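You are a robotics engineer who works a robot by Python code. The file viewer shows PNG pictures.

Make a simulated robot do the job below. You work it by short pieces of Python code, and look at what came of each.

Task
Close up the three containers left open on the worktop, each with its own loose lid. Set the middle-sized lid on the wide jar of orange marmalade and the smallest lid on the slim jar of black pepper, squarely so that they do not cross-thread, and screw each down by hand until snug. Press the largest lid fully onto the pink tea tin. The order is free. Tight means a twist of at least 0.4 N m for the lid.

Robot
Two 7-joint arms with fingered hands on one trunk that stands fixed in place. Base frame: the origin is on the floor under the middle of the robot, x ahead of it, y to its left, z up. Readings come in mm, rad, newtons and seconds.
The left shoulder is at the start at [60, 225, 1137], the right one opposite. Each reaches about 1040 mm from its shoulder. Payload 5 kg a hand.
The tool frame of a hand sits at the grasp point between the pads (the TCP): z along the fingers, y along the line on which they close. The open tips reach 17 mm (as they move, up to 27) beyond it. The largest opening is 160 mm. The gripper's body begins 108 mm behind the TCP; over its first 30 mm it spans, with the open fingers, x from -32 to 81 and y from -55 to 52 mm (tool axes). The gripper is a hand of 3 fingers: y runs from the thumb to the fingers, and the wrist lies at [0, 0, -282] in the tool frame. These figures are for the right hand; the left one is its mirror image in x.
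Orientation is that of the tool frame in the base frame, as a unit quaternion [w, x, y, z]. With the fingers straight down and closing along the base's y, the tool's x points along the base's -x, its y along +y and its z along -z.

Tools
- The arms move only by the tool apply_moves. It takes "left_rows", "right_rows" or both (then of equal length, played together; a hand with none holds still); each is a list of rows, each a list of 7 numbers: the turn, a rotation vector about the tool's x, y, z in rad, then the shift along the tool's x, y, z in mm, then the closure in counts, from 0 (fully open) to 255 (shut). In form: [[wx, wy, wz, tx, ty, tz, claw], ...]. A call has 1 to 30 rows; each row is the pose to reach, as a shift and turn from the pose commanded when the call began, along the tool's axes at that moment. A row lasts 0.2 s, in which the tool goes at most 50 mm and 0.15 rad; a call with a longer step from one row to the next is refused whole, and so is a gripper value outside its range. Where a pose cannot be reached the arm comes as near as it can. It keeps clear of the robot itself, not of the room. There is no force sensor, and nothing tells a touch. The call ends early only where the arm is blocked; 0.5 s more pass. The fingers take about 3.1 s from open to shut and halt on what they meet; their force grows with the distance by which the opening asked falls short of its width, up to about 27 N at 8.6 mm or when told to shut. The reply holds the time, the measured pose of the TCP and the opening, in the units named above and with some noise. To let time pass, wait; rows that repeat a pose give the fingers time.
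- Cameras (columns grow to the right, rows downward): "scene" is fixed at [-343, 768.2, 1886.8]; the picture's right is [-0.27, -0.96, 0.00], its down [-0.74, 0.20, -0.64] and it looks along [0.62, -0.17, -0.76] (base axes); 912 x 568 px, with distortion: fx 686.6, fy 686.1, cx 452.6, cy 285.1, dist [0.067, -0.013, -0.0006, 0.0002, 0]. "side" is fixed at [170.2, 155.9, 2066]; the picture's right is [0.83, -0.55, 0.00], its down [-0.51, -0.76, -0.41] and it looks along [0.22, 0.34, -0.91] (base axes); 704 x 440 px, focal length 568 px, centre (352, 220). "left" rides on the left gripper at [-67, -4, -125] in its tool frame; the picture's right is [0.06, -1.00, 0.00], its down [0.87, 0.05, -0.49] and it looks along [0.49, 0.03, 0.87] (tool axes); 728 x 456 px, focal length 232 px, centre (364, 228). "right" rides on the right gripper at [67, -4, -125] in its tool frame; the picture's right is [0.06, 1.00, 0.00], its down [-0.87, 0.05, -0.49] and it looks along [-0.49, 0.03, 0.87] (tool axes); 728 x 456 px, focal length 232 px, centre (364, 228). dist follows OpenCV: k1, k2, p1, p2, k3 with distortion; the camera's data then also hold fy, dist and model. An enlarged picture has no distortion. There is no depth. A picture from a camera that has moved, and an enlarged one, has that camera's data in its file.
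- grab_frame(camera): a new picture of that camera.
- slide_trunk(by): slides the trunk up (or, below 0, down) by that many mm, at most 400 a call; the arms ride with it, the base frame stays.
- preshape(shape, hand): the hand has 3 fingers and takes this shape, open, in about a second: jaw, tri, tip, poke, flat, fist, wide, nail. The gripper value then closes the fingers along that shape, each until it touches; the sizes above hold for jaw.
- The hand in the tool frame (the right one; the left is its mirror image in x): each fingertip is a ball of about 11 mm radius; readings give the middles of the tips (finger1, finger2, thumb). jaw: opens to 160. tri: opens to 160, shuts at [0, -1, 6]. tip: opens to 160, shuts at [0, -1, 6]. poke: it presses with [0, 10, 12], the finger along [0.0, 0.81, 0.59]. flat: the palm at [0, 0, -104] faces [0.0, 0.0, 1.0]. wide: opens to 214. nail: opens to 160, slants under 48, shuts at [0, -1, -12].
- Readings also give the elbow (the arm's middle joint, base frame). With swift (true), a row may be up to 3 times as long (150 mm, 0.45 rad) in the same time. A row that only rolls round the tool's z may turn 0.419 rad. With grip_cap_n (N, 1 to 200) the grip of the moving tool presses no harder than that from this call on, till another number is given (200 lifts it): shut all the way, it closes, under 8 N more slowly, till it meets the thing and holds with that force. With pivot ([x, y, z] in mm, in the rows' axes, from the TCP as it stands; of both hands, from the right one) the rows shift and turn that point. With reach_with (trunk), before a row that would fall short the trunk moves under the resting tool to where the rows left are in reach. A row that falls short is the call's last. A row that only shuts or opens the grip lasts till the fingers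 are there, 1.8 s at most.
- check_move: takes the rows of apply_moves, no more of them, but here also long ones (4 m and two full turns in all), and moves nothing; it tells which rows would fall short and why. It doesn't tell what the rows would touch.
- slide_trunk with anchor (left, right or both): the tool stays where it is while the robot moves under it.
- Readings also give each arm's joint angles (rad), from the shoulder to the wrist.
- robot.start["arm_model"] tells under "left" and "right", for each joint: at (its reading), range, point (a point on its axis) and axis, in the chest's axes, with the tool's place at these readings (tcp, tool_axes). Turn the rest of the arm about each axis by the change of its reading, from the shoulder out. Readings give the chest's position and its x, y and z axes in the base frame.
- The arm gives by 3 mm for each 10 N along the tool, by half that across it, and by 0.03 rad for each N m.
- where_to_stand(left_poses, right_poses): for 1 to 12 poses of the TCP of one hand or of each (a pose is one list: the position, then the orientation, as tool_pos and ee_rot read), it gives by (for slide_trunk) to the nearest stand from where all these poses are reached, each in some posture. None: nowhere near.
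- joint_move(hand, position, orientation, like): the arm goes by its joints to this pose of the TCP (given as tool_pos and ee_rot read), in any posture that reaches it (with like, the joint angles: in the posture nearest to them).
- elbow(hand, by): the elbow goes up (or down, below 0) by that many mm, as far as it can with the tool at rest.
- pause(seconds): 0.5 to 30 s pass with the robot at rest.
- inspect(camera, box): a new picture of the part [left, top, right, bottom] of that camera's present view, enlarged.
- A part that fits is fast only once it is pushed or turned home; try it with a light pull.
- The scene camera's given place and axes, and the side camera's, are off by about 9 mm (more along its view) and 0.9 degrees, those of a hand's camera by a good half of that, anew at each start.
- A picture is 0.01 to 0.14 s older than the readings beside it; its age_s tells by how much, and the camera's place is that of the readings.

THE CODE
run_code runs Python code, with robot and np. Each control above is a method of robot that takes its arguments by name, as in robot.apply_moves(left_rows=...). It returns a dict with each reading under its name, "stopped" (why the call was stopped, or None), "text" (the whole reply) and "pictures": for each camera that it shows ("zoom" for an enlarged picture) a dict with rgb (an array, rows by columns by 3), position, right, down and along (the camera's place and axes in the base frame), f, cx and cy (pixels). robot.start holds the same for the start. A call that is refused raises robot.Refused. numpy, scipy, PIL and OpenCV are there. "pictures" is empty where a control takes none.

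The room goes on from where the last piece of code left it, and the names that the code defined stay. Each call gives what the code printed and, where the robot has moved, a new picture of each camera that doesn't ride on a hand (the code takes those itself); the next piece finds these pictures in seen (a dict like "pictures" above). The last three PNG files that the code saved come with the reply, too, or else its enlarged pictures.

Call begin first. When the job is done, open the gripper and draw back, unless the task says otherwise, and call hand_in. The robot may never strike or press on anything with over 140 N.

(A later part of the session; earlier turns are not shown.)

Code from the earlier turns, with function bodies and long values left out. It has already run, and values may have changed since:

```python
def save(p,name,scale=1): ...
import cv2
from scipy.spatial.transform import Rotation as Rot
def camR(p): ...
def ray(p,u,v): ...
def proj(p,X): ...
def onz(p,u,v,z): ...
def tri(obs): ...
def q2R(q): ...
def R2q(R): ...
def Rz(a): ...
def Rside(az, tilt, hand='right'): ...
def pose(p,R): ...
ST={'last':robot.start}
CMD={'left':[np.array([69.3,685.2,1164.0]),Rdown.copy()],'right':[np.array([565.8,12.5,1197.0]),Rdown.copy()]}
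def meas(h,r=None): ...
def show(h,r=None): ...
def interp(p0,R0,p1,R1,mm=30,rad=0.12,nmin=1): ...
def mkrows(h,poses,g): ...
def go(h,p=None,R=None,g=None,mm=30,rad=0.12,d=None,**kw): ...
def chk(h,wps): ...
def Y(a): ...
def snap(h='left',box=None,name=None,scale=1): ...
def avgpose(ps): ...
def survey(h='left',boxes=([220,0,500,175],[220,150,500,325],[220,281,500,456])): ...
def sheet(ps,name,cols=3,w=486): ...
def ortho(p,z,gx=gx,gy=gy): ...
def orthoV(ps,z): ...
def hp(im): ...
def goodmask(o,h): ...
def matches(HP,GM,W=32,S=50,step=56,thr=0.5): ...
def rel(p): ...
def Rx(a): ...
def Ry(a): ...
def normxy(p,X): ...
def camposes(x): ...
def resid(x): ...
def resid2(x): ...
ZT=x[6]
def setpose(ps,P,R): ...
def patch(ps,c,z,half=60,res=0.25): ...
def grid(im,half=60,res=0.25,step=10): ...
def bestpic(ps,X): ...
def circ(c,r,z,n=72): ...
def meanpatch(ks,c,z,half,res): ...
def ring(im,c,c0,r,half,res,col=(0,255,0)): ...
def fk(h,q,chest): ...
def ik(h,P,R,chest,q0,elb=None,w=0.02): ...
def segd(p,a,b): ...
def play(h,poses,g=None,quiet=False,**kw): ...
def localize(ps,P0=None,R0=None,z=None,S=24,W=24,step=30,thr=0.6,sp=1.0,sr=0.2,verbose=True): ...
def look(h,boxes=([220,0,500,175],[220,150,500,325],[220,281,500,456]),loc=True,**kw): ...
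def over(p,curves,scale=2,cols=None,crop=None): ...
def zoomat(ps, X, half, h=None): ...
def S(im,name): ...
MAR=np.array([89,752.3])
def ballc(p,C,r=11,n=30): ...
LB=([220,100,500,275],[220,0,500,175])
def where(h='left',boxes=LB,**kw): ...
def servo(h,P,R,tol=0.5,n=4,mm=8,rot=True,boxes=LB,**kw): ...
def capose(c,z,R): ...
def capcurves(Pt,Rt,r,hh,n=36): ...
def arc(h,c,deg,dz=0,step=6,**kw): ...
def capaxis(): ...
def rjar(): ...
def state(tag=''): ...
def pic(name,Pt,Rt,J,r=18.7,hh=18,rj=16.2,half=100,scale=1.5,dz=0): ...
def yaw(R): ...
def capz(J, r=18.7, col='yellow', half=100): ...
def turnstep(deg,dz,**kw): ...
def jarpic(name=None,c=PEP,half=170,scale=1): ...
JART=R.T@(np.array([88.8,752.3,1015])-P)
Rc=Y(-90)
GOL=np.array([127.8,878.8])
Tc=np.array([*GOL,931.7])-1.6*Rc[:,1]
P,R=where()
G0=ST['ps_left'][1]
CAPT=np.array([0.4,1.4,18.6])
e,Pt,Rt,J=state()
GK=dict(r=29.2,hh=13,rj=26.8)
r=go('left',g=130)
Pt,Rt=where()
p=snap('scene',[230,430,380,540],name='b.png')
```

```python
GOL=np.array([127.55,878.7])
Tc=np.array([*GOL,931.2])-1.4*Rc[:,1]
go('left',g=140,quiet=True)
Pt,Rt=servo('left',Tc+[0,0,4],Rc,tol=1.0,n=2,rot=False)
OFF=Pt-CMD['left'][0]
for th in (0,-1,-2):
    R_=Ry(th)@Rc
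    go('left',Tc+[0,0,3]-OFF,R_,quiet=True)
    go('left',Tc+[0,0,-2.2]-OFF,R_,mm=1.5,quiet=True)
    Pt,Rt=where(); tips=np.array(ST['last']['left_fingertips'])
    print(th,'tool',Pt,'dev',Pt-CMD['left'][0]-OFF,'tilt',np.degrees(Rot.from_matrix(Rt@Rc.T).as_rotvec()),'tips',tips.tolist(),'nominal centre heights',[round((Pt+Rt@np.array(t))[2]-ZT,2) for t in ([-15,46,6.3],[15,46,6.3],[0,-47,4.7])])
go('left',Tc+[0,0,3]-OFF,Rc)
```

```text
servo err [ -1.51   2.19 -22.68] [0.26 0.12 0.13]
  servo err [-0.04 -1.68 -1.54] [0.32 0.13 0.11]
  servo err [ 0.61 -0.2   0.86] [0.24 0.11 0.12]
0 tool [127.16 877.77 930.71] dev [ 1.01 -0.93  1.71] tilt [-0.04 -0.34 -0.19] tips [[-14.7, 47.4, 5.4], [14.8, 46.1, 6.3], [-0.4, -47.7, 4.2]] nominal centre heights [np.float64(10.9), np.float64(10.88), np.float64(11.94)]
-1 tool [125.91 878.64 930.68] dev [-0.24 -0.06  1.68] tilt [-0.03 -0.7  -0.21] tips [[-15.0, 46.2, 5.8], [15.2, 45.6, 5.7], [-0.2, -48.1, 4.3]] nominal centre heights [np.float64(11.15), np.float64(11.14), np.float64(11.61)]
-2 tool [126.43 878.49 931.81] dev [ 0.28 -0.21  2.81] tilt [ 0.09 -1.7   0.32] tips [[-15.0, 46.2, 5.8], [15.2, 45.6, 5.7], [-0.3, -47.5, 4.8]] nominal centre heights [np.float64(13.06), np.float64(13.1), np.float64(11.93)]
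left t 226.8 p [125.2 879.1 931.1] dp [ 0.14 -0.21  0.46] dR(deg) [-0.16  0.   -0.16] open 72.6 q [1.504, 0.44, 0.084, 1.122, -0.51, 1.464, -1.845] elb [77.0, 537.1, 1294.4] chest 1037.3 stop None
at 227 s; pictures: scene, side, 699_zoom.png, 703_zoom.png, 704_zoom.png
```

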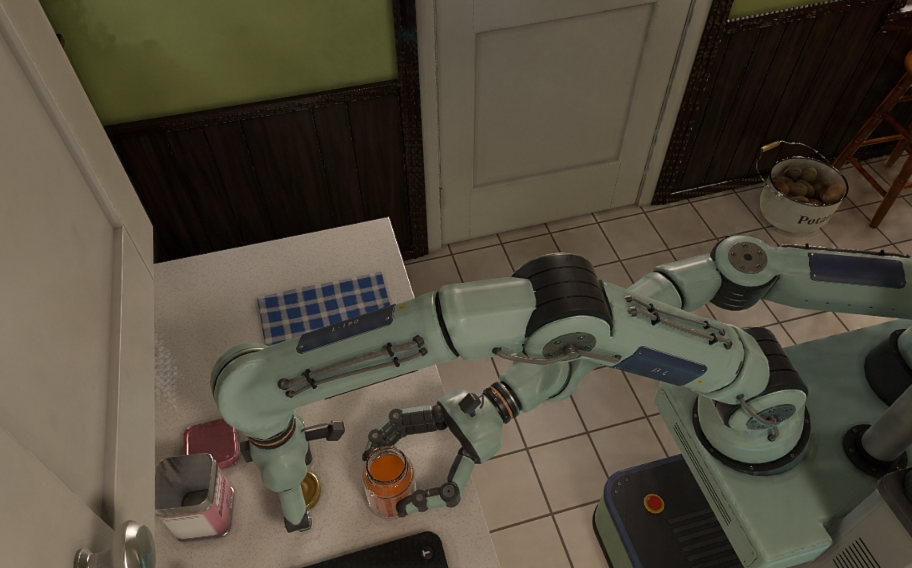

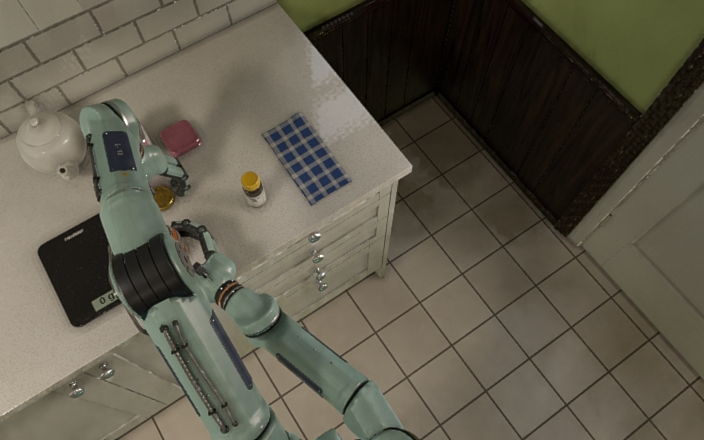

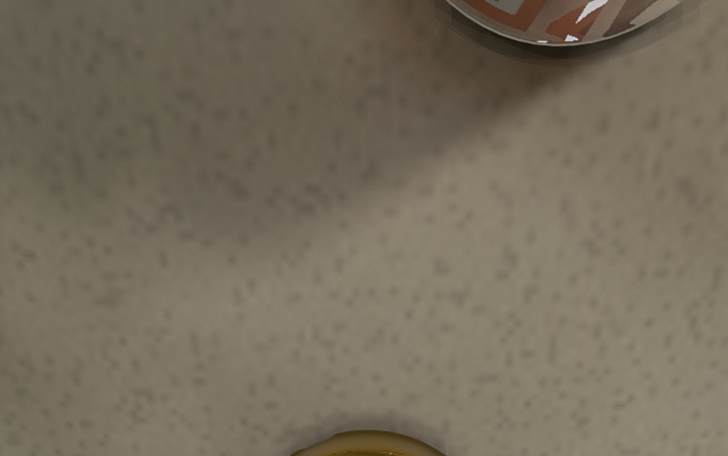

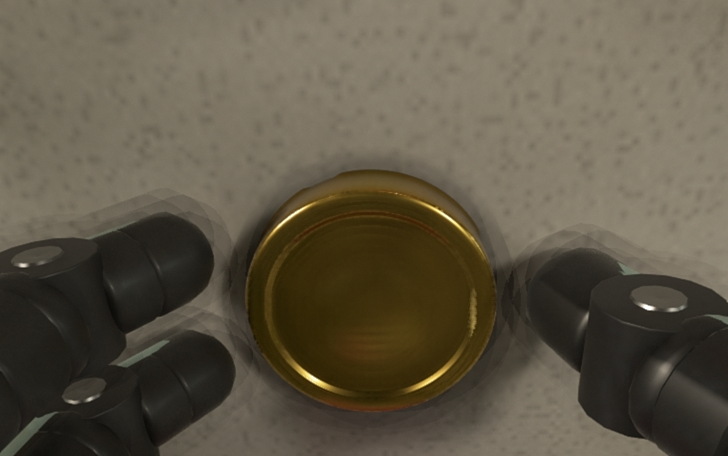

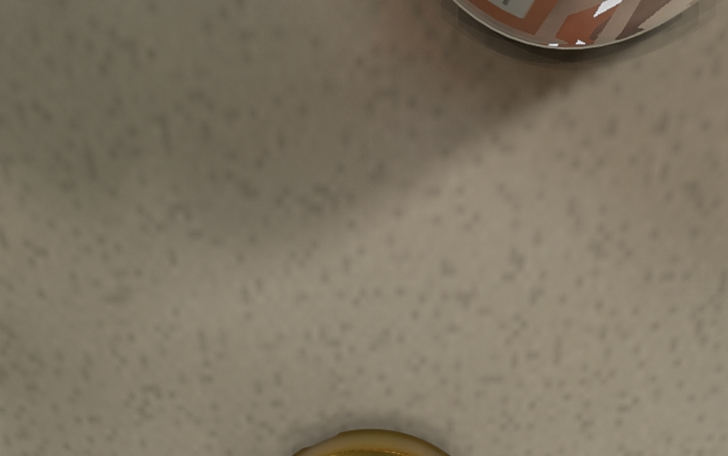

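```python
Rg=Ry(-0.4)@Rc
go('left',R=Rg,g=152,quiet=True)
Pt,Rt=where(); e=Tc-Pt; print(e)
go('left',d=(e[0],e[1],0),quiet=True); Pt,Rt=where(); e=Tc-Pt; print(e)
go('left',Tc+[0,0,-1.8]-OFF+[CMD['left'][0][0]-(Tc-OFF)[0]+e[0]*.5,CMD['left'][0][1]-(Tc-OFF)[1]+e[1]*.5,0],mm=1.5,quiet=True); Pt,Rt=where(); print('down',Pt,Pt-Tc)
r=play('left',[tuple(CMD['left'])]*2,255,grip_cap_n=5); print(r['left_fingertips'])
r=play('left',[tuple(CMD['left'])]*2,255,grip_cap_n=8); print(r['left_fingertips'])
P,R=where(); print(P,np.degrees(Rot.from_matrix(R@Rc.T).as_rotvec())); G0=ST['ps_left'][1]
CAPT=R.T@(np.array([*GOL,ZT])-P); CAPR=R.T@Rc; print(CAPT)
def shiftvs(a,b,box=(240,165,495,420)):
    ga,gb=[cv2.cvtColor(np.asarray(p['rgb']).astype('uint8'),cv2.COLOR_RGB2HSV)[...,1].astype('float32')[box[1]:box[3],box[0]:box[2]] for p in (a,b)]
    ma,mb=[cv2.GaussianBlur(g,(0,0),1.5)>110 for g in (ga,gb)]
    f=lambda m:np.array([np.nonzero(m)[1].mean(),np.nonzero(m)[0].mean(),np.sqrt(m.sum()/np.pi)])
    return f(mb)-f(ma)
go('left',d=(0,0,5),mm=2,quiet=True)
for k in range(6):
    r=go('left',d=((3,0,0),(-3,3,0),(0,-3,2),(0,0,-2),(0,3,0),(0,-3,0))[k],quiet=True); r=robot.pause(seconds=1.5); ST['last']=r
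    p=snap('left',LB[0]); print(k,r['left_opening'],shiftvs(G0,p),r['left_fingertips'])
    if r['left_opening']<45: break
Pt,Rt=where(); print(Pt); S(over(ST['ps_left'][1],capcurves(Pt,Rt,29.2,13,48)[::-1],1.5),'b.png')
```

```text
[-0.08 -0.21 -2.57]
[-0.15 -0.19 -2.59]
down [126.33 878.98 930.81] [ 0.18  0.28 -0.39]
left t 229.9 p [124.5 881.4 927.2] dp [-0.41  2.4   1.36] dR(deg) [ 0.    0.08 -0.16] open 53.7 q [1.508, 0.443, 0.086, 1.126, -0.503, 1.452, -1.845] elb [77.5, 535.8, 1293.0] chest 1037.4 stop None
[[-15.1, 37.8, 5.4], [15.1, 37.8, 5.8], [-0.2, -39.8, 5.1]]
left t 230.5 p [124.6 881.4 926.8] dp [-0.31  2.4   0.96] dR(deg) [ 0.    0.08 -0.16] open 53.9 q [1.51, 0.443, 0.086, 1.126, -0.501, 1.452, -1.845] elb [76.5, 538.8, 1293.6] chest 1037.4 stop None
[[-15.0, 36.9, 6.1], [15.1, 37.8, 5.8], [0.2, -38.9, 5.1]]
[126.07 879.37 930.8 ] [ 0.14 -0.27 -0.15]
[-0.71  1.4  17.01]
0 53.9 [ 0.14 -0.12 -0.16] [[-15.0, 36.9, 6.1], [15.1, 37.8, 5.8], [0.2, -38.9, 5.1]]
1 53.9 [-0.28 -0.16 -0.05] [[-15.0, 36.9, 6.1], [15.1, 37.8, 5.8], [0.2, -38.9, 5.1]]
2 53.9 [-0.1  -0.14 -0.29] [[-15.0, 36.9, 6.1], [15.1, 37.8, 5.8], [0.2, -38.9, 5.1]]
3 53.9 [-0.13 -0.11 -0.14] [[-15.0, 36.9, 6.1], [15.1, 37.8, 5.8], [0.2, -38.9, 5.1]]
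4 53.9 [-0.18 -0.21 -0.08] [[-15.0, 36.9, 6.1], [15.1, 37.8, 5.8], [0.2, -38.9, 5.1]]
5 53.9 [-0.07 -0.08 -0.24] [[-15.0, 36.9, 6.1], [15.1, 37.8, 5.8], [0.2, -38.9, 5.1]]
[125.8  878.48 934.19]
at 244 s; pictures: scene, side, b.png
```

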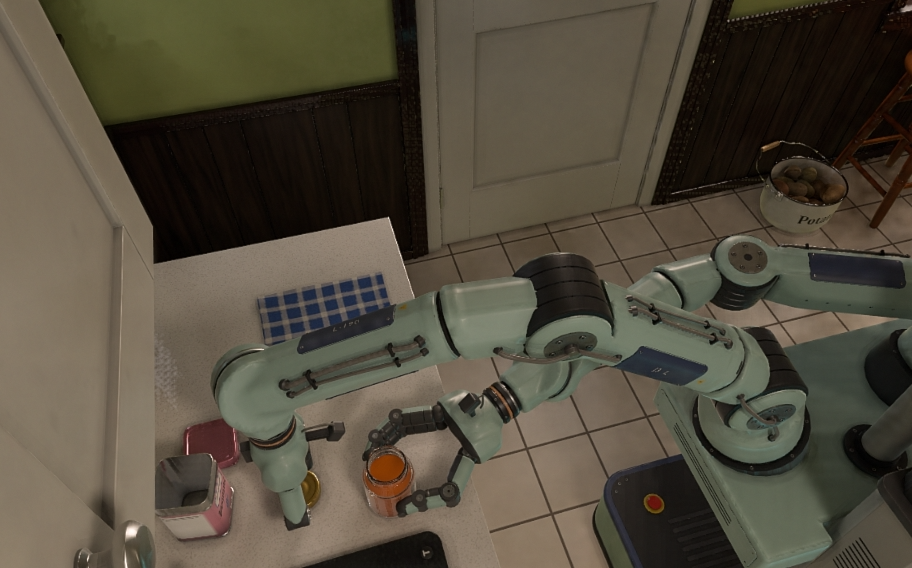

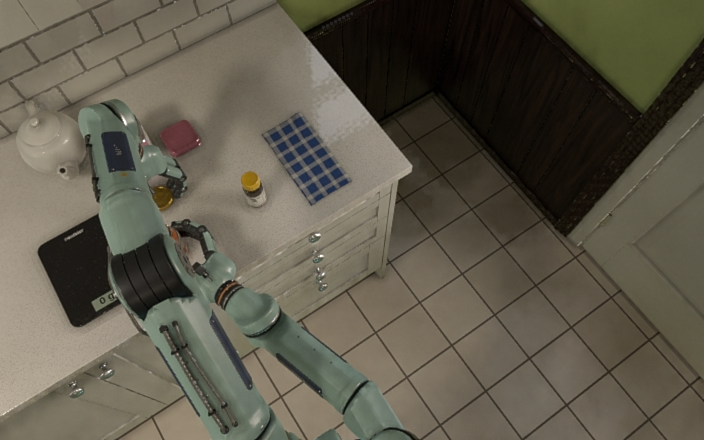

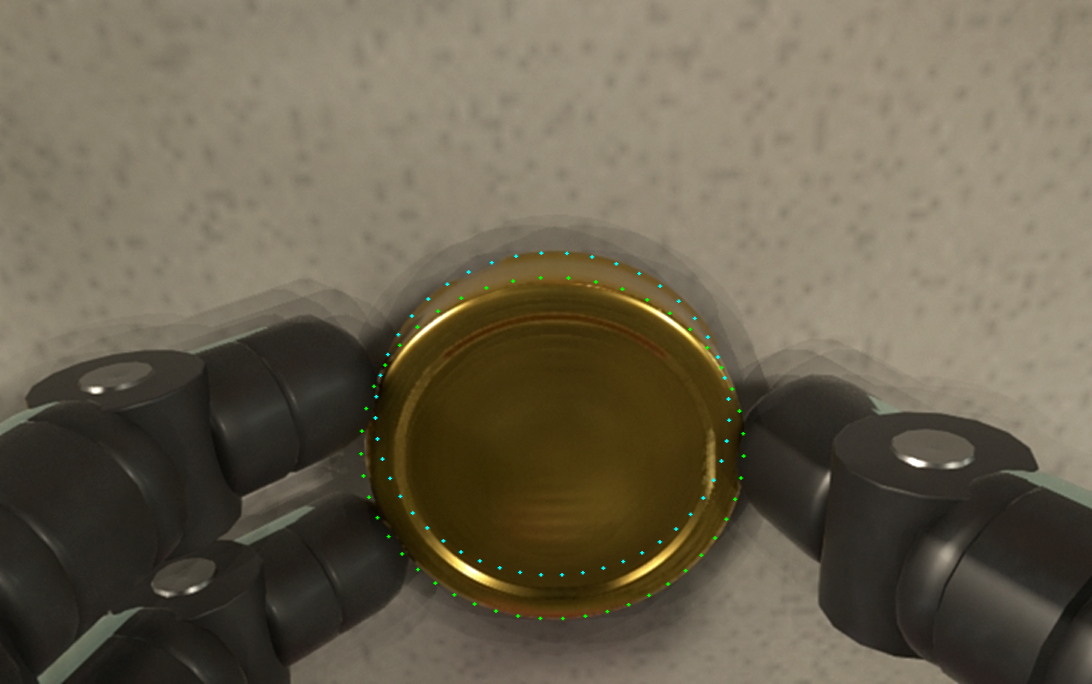

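```python
CAPT=np.array([-0.5,0.9,17.0])
def held(lo=45):
    o=ST['last']['left_opening']; p=snap('left',LB[0])
    if o<lo: raise RuntimeError('lost it: %s'%o)
    print('  held',o,shiftvs(G0,p))
for P_,R_ in [((126,879,950),None),((126,872,990),None),((122,850,1040),None),((112,815,1052),None),((100,780,1052),Y(-20)@CAPR.T),((92,760,1052),Y(50)@CAPR.T)]:
    go('left',P_,R_,mm=8,rad=0.1,quiet=True); held()
R_=Y(108)@CAPR.T
go('left',capose(MAR,1032,R_),R_,mm=8,rad=0.1); held()
e,Pt,Rt,J=state()
go('left',d=(-e[0],-e[1],-e[2]+7),mm=4,quiet=True); e,Pt,Rt,J=state()
pic('a.png',Pt,Rt,J,half=130,scale=2,**GK)
S(over(ST['ps_left'][1],capcurves(Pt,Rt,29.2,13,48)[::-1]+[circ(J,26.8,J[2],48)],1.5),'b.png'); show('right')
```

```text
held 53.9 [-0.1  -0.36 -0.69]
  held 53.9 [ 0.13 -0.11 -1.22]
  held 53.6 [ 0.17 -0.28 -1.02]
  held 53.6 [ 0.35 -0.24 -1.15]
  held 53.6 [ 7.28 -4.79  3.86]
  held 53.6 [ 0.6  -3.46  0.87]
left t 258.2 p [  89.9  754.5 1049.9] dp [-0.17  2.34  0.9 ] dR(deg) [-0.22 -0.04 -0.19] open 53.6 q [1.292, 0.024, -0.208, 1.494, -0.468, 1.525, 1.51] elb [64.4, 409.6, 1398.4] chest 1037.4 stop None
  held 53.6 [-0.58 -4.55  3.59]
 jar [  88.71  752.05 1015.  ] cap-jar [ 1.78  1.7  18.54] cam-cmd [1.49 1.45 1.54] read-cmd [-0.17  2.34  0.9 ] tilt [-0.24 -0.05 -0.1 ] open 53.6
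 jar [  88.72  752.02 1014.99] cap-jar [1.12 0.81 6.54] cam-cmd [2.62 2.24 1.08] read-cmd [0.9  2.74 0.25] tilt [-0.27 -0.05 -0.17] open 53.6
right t 259.3 p [ 87.6 748.5 956.5] dp [-0.25 -0.84  0.9 ] dR(deg) [ 0.06 -0.06  0.05] open 63.2 q [-0.991, 1.841, 1.173, 0.866, 0.279, 0.024, -0.138] elb [238.1, 135.9, 1040.7] chest 1037.4 stop None
at 259 s; pictures: scene, side, a.png, b.png
```

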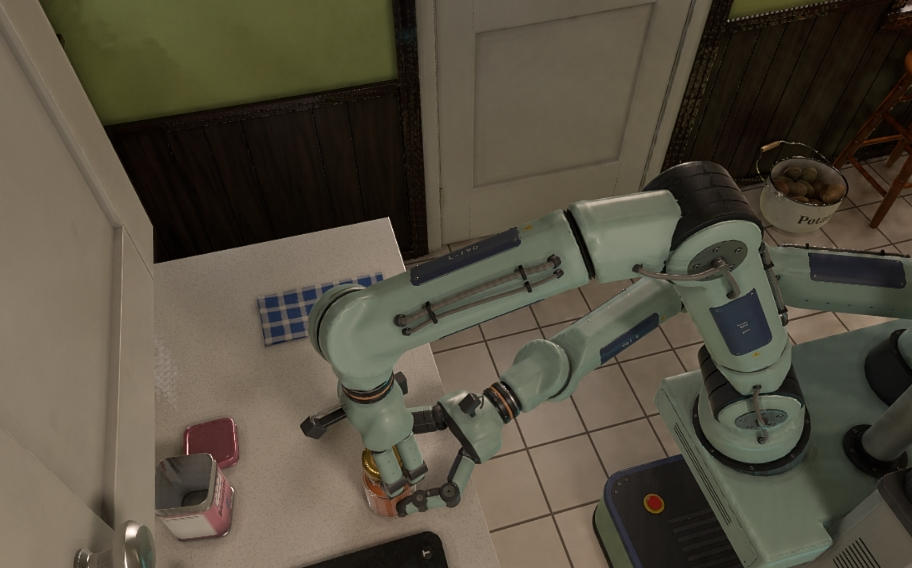

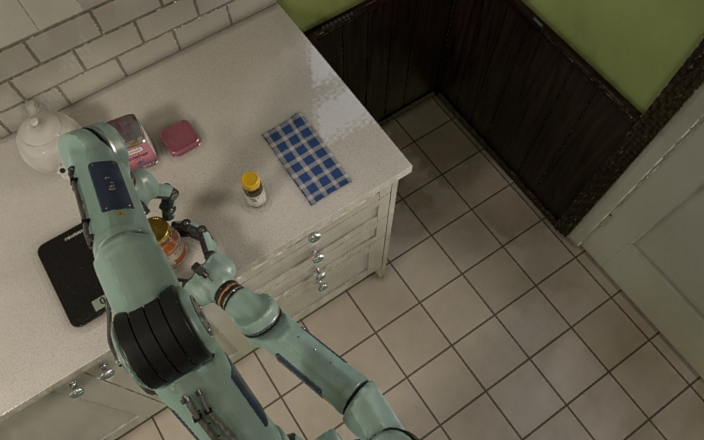

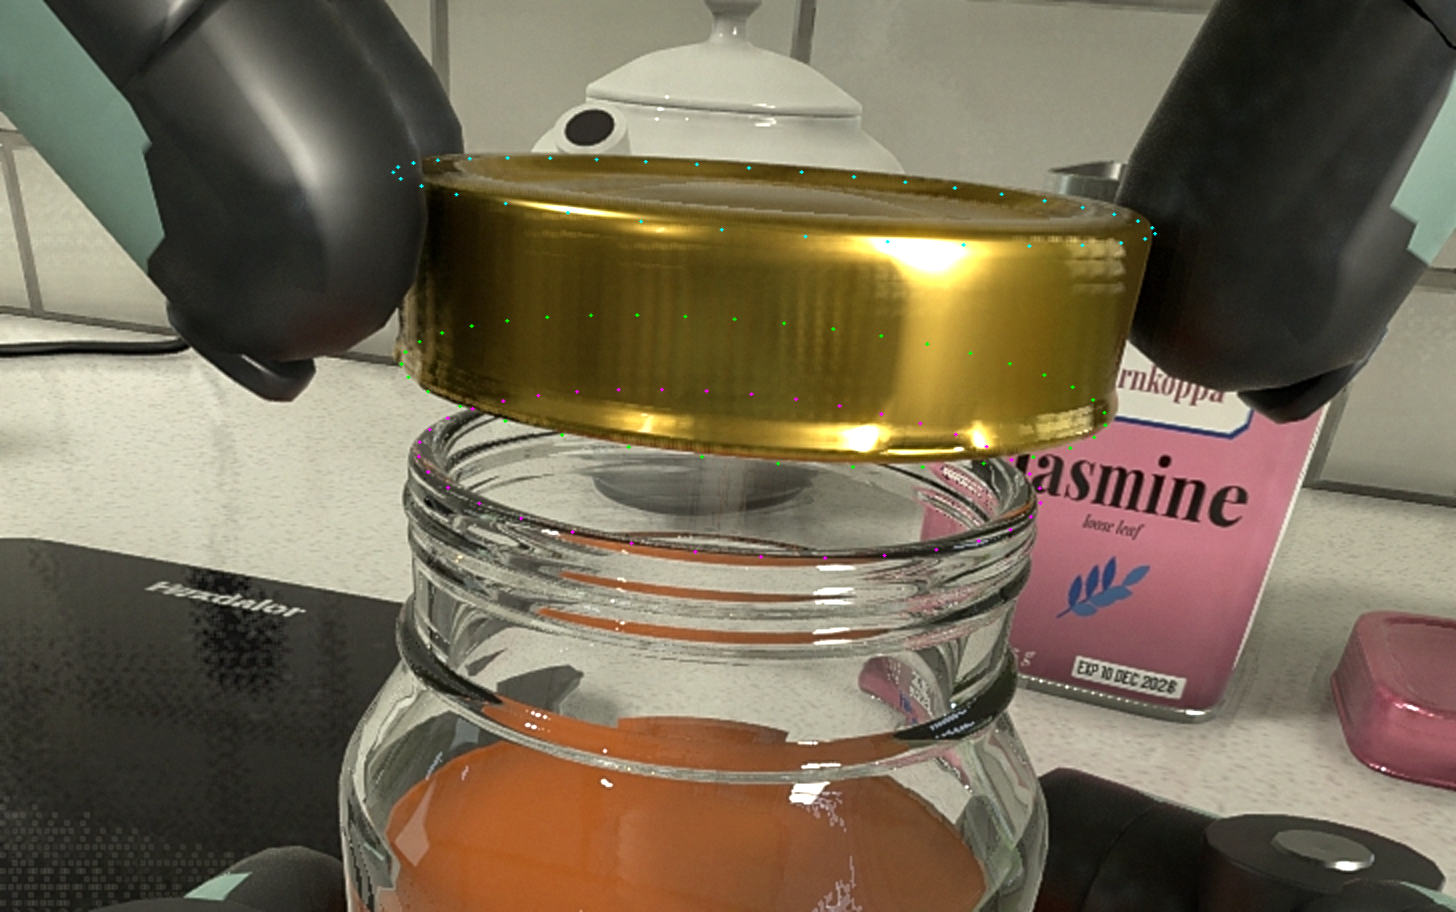

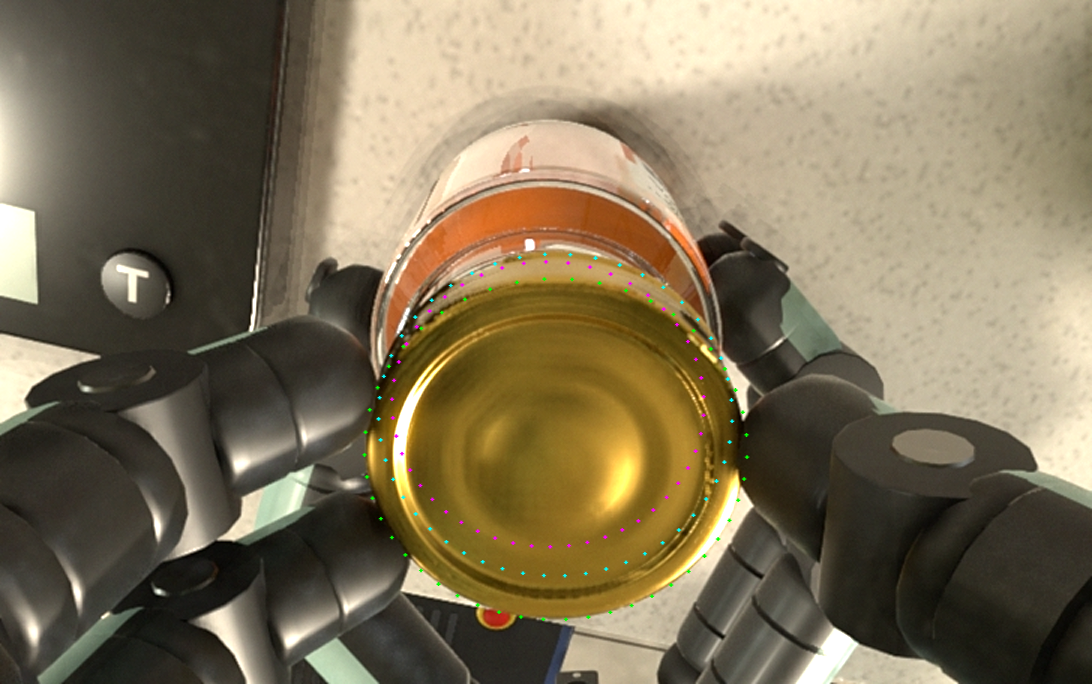

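```python
JART=JART+np.array([0,-0.4,0])
e,Pt,Rt,J=state()
go('left',d=(-e[0],-e[1],-e[2]+2.5),mm=2,quiet=True); e,Pt,Rt,J=state()
for k in range(3):
    if np.hypot(*e[:2])<0.8: break
    go('left',d=(-e[0]*.6,-e[1]*.6,0),quiet=True); e,Pt,Rt,J=state()
ims=[]
for k in range(7):
    go('left',d=(-e[0]*.4,-e[1]*.4,-2),mm=1,quiet=True); e,Pt,Rt,J=state(); ims.append(pic(None,Pt,Rt,J,scale=1,half=130,**GK))
    dev=(Pt+Rt@CAPT-CMD['left'][0]-CMD['left'][1]@CAPT)[2]
    if dev>2.6 or e[2]<-9: break
sheet(ims[-4:],'a.png',cols=2,w=728); show('left')
```

```text
jar [  88.34  751.91 1014.98] cap-jar [1.48 0.93 6.52] cam-cmd [2.6  2.24 1.05] read-cmd [0.9  2.74 0.25] tilt [-0.28 -0.06 -0.17] open 53.6
 jar [  88.33  751.93 1014.98] cap-jar [-1.94 -0.9   2.18] cam-cmd [0.65 1.36 0.72] read-cmd [-1.11  0.87  0.57] tilt [-0.27 -0.05 -0.17] open 53.6
 jar [  88.34  751.93 1014.99] cap-jar [-1.12 -0.81  2.78] cam-cmd [0.32 0.92 1.33] read-cmd [-1.57  0.13  0.97] tilt [-0.25 -0.05 -0.16] open 53.6
 jar [  88.33  751.92 1014.99] cap-jar [ 0.21 -0.63  2.72] cam-cmd [0.96 0.59 1.28] read-cmd [-0.95  0.55  0.07] tilt [-0.26 -0.06 -0.18] open 53.6
 jar [  88.35  751.91 1014.98] cap-jar [0.12 0.24 1.06] cam-cmd [0.98 1.21 1.6 ] read-cmd [-0.47  1.69  0.87] tilt [-0.28 -0.05 -0.17] open 53.6
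 jar [  88.33  751.95 1014.97] cap-jar [ 0.14  0.41 -0.01] cam-cmd [1.03 1.52 2.52] read-cmd [-0.52  2.19  1.37] tilt [-0.26 -0.05 -0.18] open 53.6
 jar [  88.36  751.97 1014.98] cap-jar [-0.06  0.62 -2.04] cam-cmd [0.92 1.9  2.51] read-cmd [-0.96  2.05  1.27] tilt [-0.27 -0.05 -0.17] open 53.6
 jar [  88.39  751.92 1015.02] cap-jar [ 0.29 -0.63 -4.83] cam-cmd [1.28 0.86 1.75] read-cmd [-0.18  1.2   0.77] tilt [-0.26 -0.05 -0.19] open 53.6
 jar [  88.5   752.02 1014.98] cap-jar [ 0.09 -0.27 -7.04] cam-cmd [1.3  1.06 1.51] read-cmd [-0.27  1.85  0.07] tilt [-0.3  -0.06 -0.15] open 53.6
 jar [  88.53  751.99 1015.03] cap-jar [ 0.15 -0.14 -7.42] cam-cmd [1.42 1.06 3.18] read-cmd [-0.13  1.84  1.77] tilt [-0.24 -0.04 -0.16] open 53.7
left t 266.6 p [  88.2  752.5 1023.2] dp [-0.13  1.84  1.77] dR(deg) [-0.22 -0.04 -0.19] open 53.7 q [1.292, 0.035, -0.218, 1.555, -0.429, 1.435, 1.536] elb [66.8, 410.8, 1396.5] chest 1037.4 stop None
at 267 s; pictures: scene, side, a.png
```

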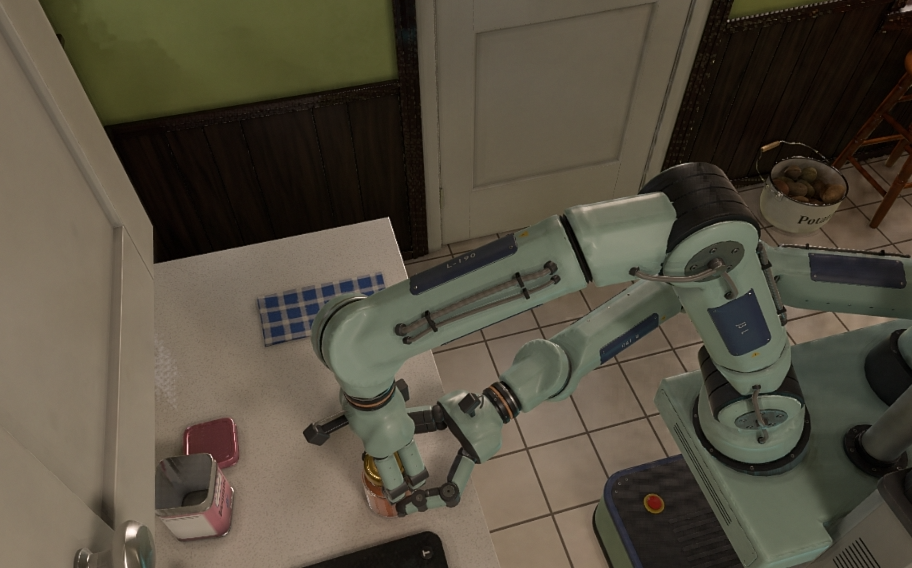

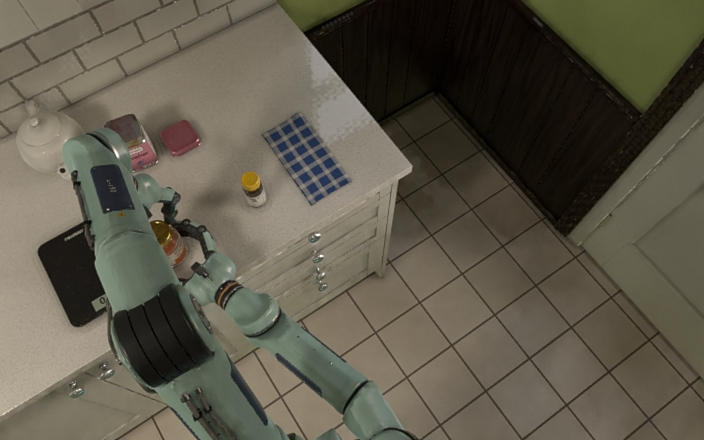

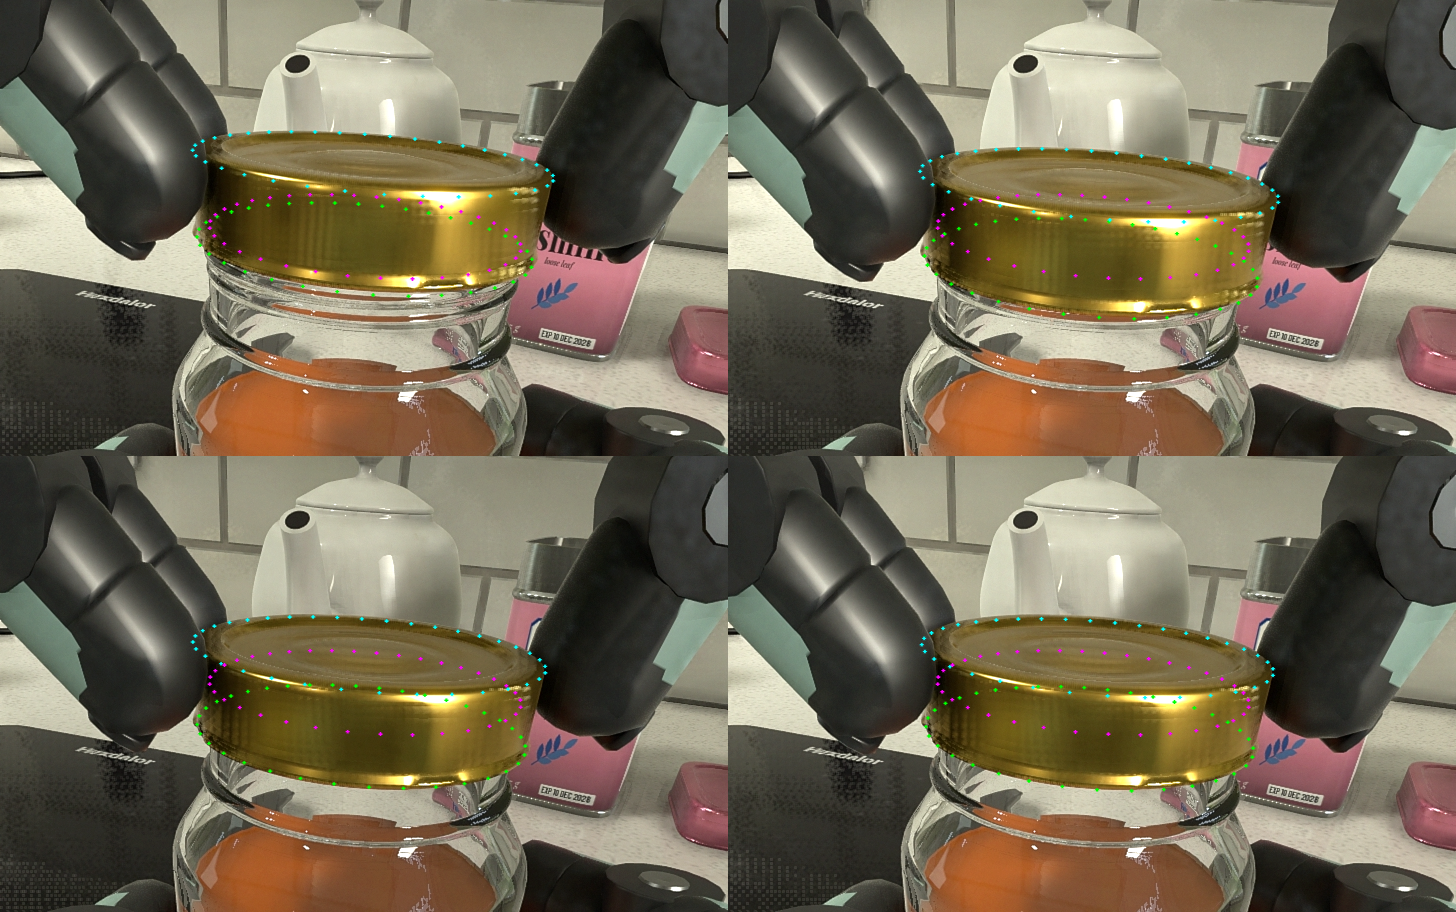

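```python
ims=[]
for k in range(4):
    lag,e,Pt,Rt,J=turnstep(-45,-0.4)
    ims.append(pic(None,Pt,Rt,J,scale=1,half=150,dz=-15,**GK))
    if lag>0.8: break
sheet(ims,'a.png',cols=2,w=728); save(ST['ps_left'][1],'b.png')
```

```text
yaw 63 jar [  88.58  752.33 1014.98] cap-jar [ 0.2  -0.26 -7.75] cam-cmd [1.53 1.28 3.2 ] read-cmd [0.68 0.56 2.57] tilt [-0.1   0.09  0.21] open 53.7
    LAG 0.21 right twist [-0.07 -0.08  0.08] tips [[-15.0, 36.9, 6.1], [15.1, 37.8, 5.8], [0.0, -38.7, 4.7]]
yaw 18 jar [  88.62  752.39 1015.02] cap-jar [ 0.27 -0.03 -8.68] cam-cmd [1.64 1.57 2.71] read-cmd [-0.32  1.18  0.87] tilt [-0.05 -0.02  0.08] open 53.4
    LAG 0.08 right twist [-0.06 -0.07  0.06] tips [[-15.0, 36.9, 6.1], [15.1, 37.8, 5.8], [-0.7, -39.0, 4.8]]
yaw -27 jar [  88.62  752.49 1015.  ] cap-jar [ 0.27  0.21 -9.13] cam-cmd [1.63 1.92 2.64] read-cmd [-0.5   2.47  2.37] tilt [-0.01 -0.15  0.12] open 53.3
    LAG 0.12 right twist [-0.06 -0.08  0.04] tips [[-15.0, 36.9, 6.1], [14.9, 35.9, 6.2], [-0.7, -39.0, 4.8]]
yaw -72 jar [  88.59  752.48 1014.98] cap-jar [ 0.28 -0.19 -9.68] cam-cmd [1.61 1.5  2.46] read-cmd [0.52 1.47 1.17] tilt [-0.08  0.05  0.2 ] open 53.3
    LAG 0.20 right twist [-0.06 -0.09  0.05] tips [[-15.0, 36.9, 6.1], [14.9, 35.9, 6.2], [-0.7, -39.0, 4.8]]
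at 278 s; pictures: scene, side, a.png, b.png
```

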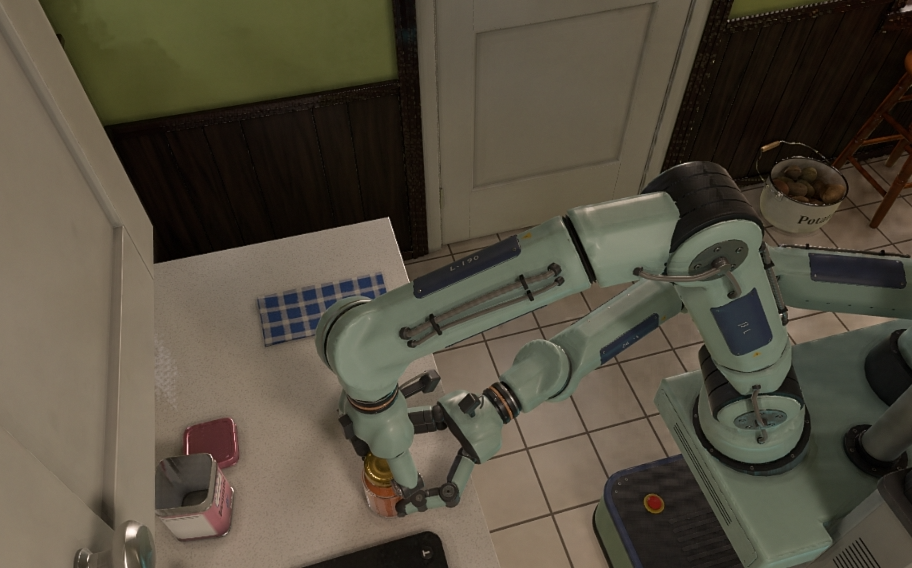

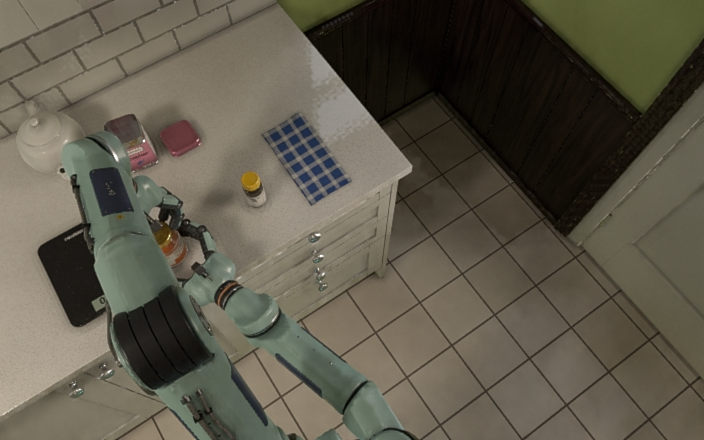

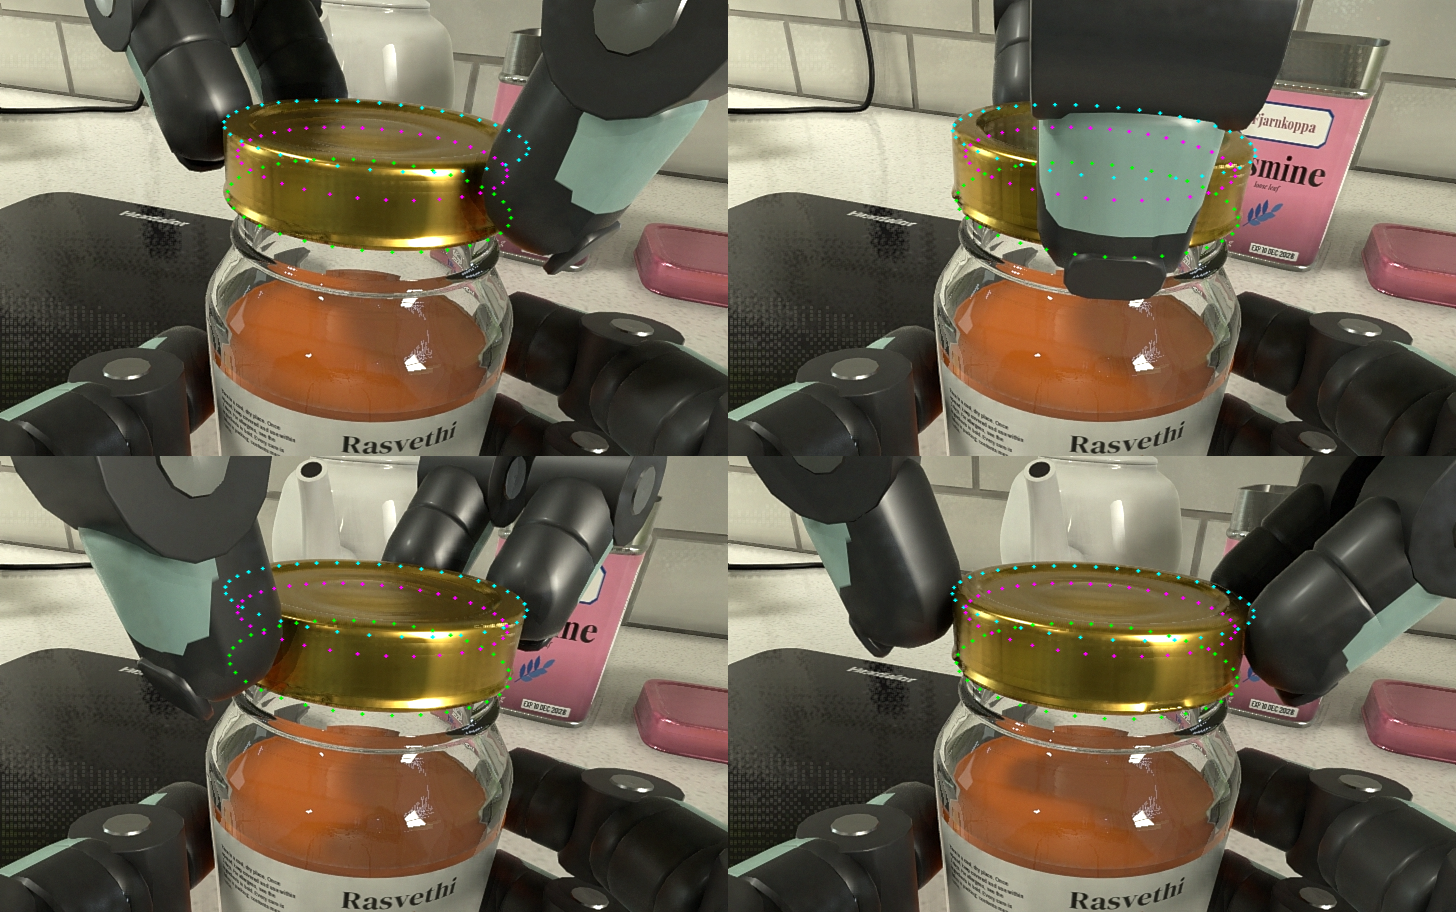

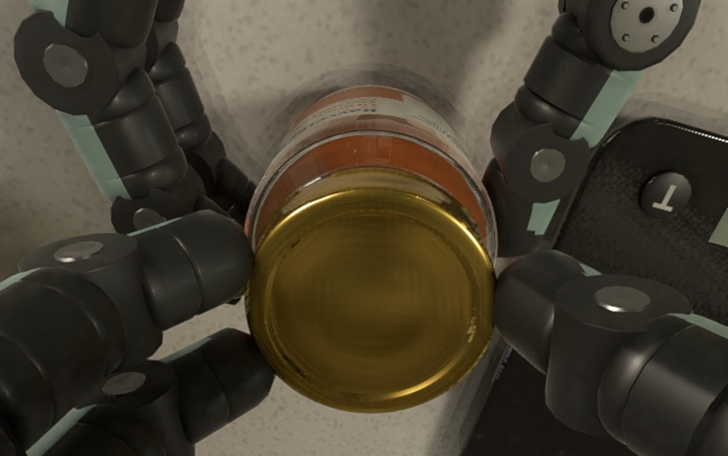

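```python
go('left',d=(0,0,0.8),quiet=True)
r=go('left',g=138)
arc('left',capaxis(),180,step=8)
CAPT=np.array([0,1.1,12.7])
e,Pt,Rt,J=state('back')
go('left',d=(-e[0],-e[1],-8.5-e[2]),R=Y(108),mm=2,quiet=True); e,Pt,Rt,J=state('low')
ims=[pic(None,Pt,Rt,J,scale=1,half=150,dz=-15,**GK)]
play('left',[tuple(CMD['left'])]*2,255,grip_cap_n=6,quiet=True)
r=play('left',[tuple(CMD['left'])]*2,255,grip_cap_n=200); print(r['left_fingertips'])
e,Pt,Rt,J=state('grip'); ims.append(pic(None,Pt,Rt,J,scale=1,half=150,dz=-15,**GK))
tot=0
while tot<220:
    st=20 if (tot==0 or lag<0.4) else 6
    lag,e,Pt,Rt,J=turnstep(-st,-0.009*st); tot+=st
    ims.append(pic(None,Pt,Rt,J,scale=1,half=150,dz=-15,**GK))
    if lag>1.3 or ST['last']['left_opening']<45: break
print(tot); sheet(ims[:2]+ims[-4:],'a.png',cols=2,w=728)
```

```text
left t 279.3 p [  86.7  752.7 1020.7] dp [0.52 1.77 0.07] dR(deg) [-0.13  0.15  0.13] open 72.7 q [1.274, 0.03, -0.241, 1.571, -0.412, 1.408, -1.6] elb [67.4, 405.6, 1395.0] chest 1037.4 stop None
left t 284.3 p [  87.5  752.2 1022.2] dp [-0.83  1.54  1.57] dR(deg) [-0.31  0.03 -0.12] open 72.9 q [1.154, 0.037, -0.358, 1.559, -0.422, 1.431, 1.536] elb [69.3, 412.1, 1397.9] chest 1037.4 stop None
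back jar [  88.56  752.41 1014.93] cap-jar [ 0.34 -1.18 -4.6 ] cam-cmd [1.67 0.95 2.39] read-cmd [-0.83  1.54  1.57] tilt [-0.26  0.03 -0.13] open 72.9
low jar [  88.58  752.36 1014.96] cap-jar [-0.94  0.46 -8.4 ] cam-cmd [0.7  1.32 2.53] read-cmd [-1.39  1.26  1.67] tilt [-0.03  0.14 -0.2 ] open 72.9
left t 287.5 p [  87.6  753.1 1017.1] dp [-0.39  1.26  0.37] dR(deg) [ 0.    0.   -0.27] open 51.4 q [1.157, 0.038, -0.361, 1.569, -0.407, 1.405, 1.536] elb [67.4, 409.9, 1393.1] chest 1037.3 stop None
[[-14.7, 34.9, 5.8], [15.4, 36.3, 5.8], [-0.6, -37.5, 4.4]]
grip jar [  88.45  752.41 1014.94] cap-jar [-0.06  0.75 -8.83] cam-cmd [1.45 1.66 2.08] read-cmd [-0.39  1.26  0.37] tilt [-0.02  0.05 -0.31] open 51.4
yaw 88 jar [  88.51  752.24 1015.  ] cap-jar [ 0.32  0.42 -8.97] cam-cmd [1.9  1.16 2.18] read-cmd [0.16 1.04 0.45] tilt [-0.04 -0.11 -0.01] open 51.6
    LAG -0.01 right twist [ 0.02 -0.1   0.08] tips [[-14.7, 34.9, 5.8], [15.4, 36.3, 5.8], [-0.6, -37.5, 4.4]]
yaw 68 jar [  88.43  752.19 1015.02] cap-jar [ 0.39  0.38 -9.41] cam-cmd [1.87 1.07 1.94] read-cmd [0.24 0.91 0.23] tilt [-0.08 -0.24  0.19] open 51.6
    LAG 0.19 right twist [ 0.04 -0.16  0.06] tips [[-14.7, 34.9, 5.8], [15.4, 36.3, 5.8], [-0.6, -37.5, 4.4]]
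yaw 48 jar [  88.27  752.22 1015.03] cap-jar [ 0.61  0.14 -9.65] cam-cmd [1.94 0.86 1.89] read-cmd [ 0.44  0.03 -0.09] tilt [-0.1  -0.23 -0.02] open 51.6
    LAG -0.02 right twist [ 0.05 -0.2   0.09] tips [[-14.7, 34.9, 5.8], [15.4, 36.3, 5.8], [-0.6, -37.5, 4.4]]
yaw 28 jar [  88.24  752.58 1015.15] cap-jar [-0.15  0.18 -9.89] cam-cmd [1.15 1.26 1.95] read-cmd [-0.16  0.77  0.79] tilt [-0.25 -0.2   0.73] open 51.0
    LAG 0.73 right twist [ 0.03 -0.2  -0.4 ] tips [[-14.7, 34.9, 5.8], [15.4, 36.3, 5.8], [-0.6, -37.5, 4.4]]
yaw 22 jar [  88.76  752.84 1015.04] cap-jar [-0.29 -0.14 -9.89] cam-cmd [1.53 1.19 1.89] read-cmd [0.15 0.72 0.74] tilt [ 0.08 -0.3   0.94] open 51.2
    LAG 0.94 right twist [ 0.03 -0.12 -0.67] tips [[-14.7, 34.9, 5.8], [15.4, 36.3, 5.8], [-0.6, -37.5, 4.4]]
yaw 16 jar [  88.96  752.9  1015.  ] cap-jar [ -0.54  -0.52 -10.14] cam-cmd [1.48 0.88 1.65] read-cmd [-0.25  0.26  0.2 ] tilt [0.   0.03 1.15] open 50.9
    LAG 1.15 right twist [ 0.02 -0.09 -0.88] tips [[-14.7, 34.9, 5.8], [15.4, 36.3, 5.8], [-0.6, -37.5, 4.4]]
yaw 10 jar [  89.02  752.98 1015.06] cap-jar [ -0.65  -0.41 -10.26] cam-cmd [1.43 1.07 1.65] read-cmd [-0.23  0.48  0.15] tilt [0.02 0.04 1.13] open 50.9
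    LAG 1.13 right twist [ 0.01 -0.03 -1.03] tips [[-14.7, 34.9, 5.8], [15.4, 36.3, 5.8], [-0.6, -37.5, 4.4]]
yaw 4 jar [  89.12  753.15 1015.06] cap-jar [ -1.6   -0.69 -10.5 ] cam-cmd [0.58 0.96 1.47] read-cmd [-0.62 -0.5   0.3 ] tilt [0.07 0.1  1.57] open 51.1
    LAG 1.57 right twist [-0.01 -0.04 -1.23] tips [[-15.2, 35.7, 5.8], [15.4, 36.3, 5.8], [-0.6, -37.5, 4.4]]
104
at 296 s; pictures: scene, side, a.png
```

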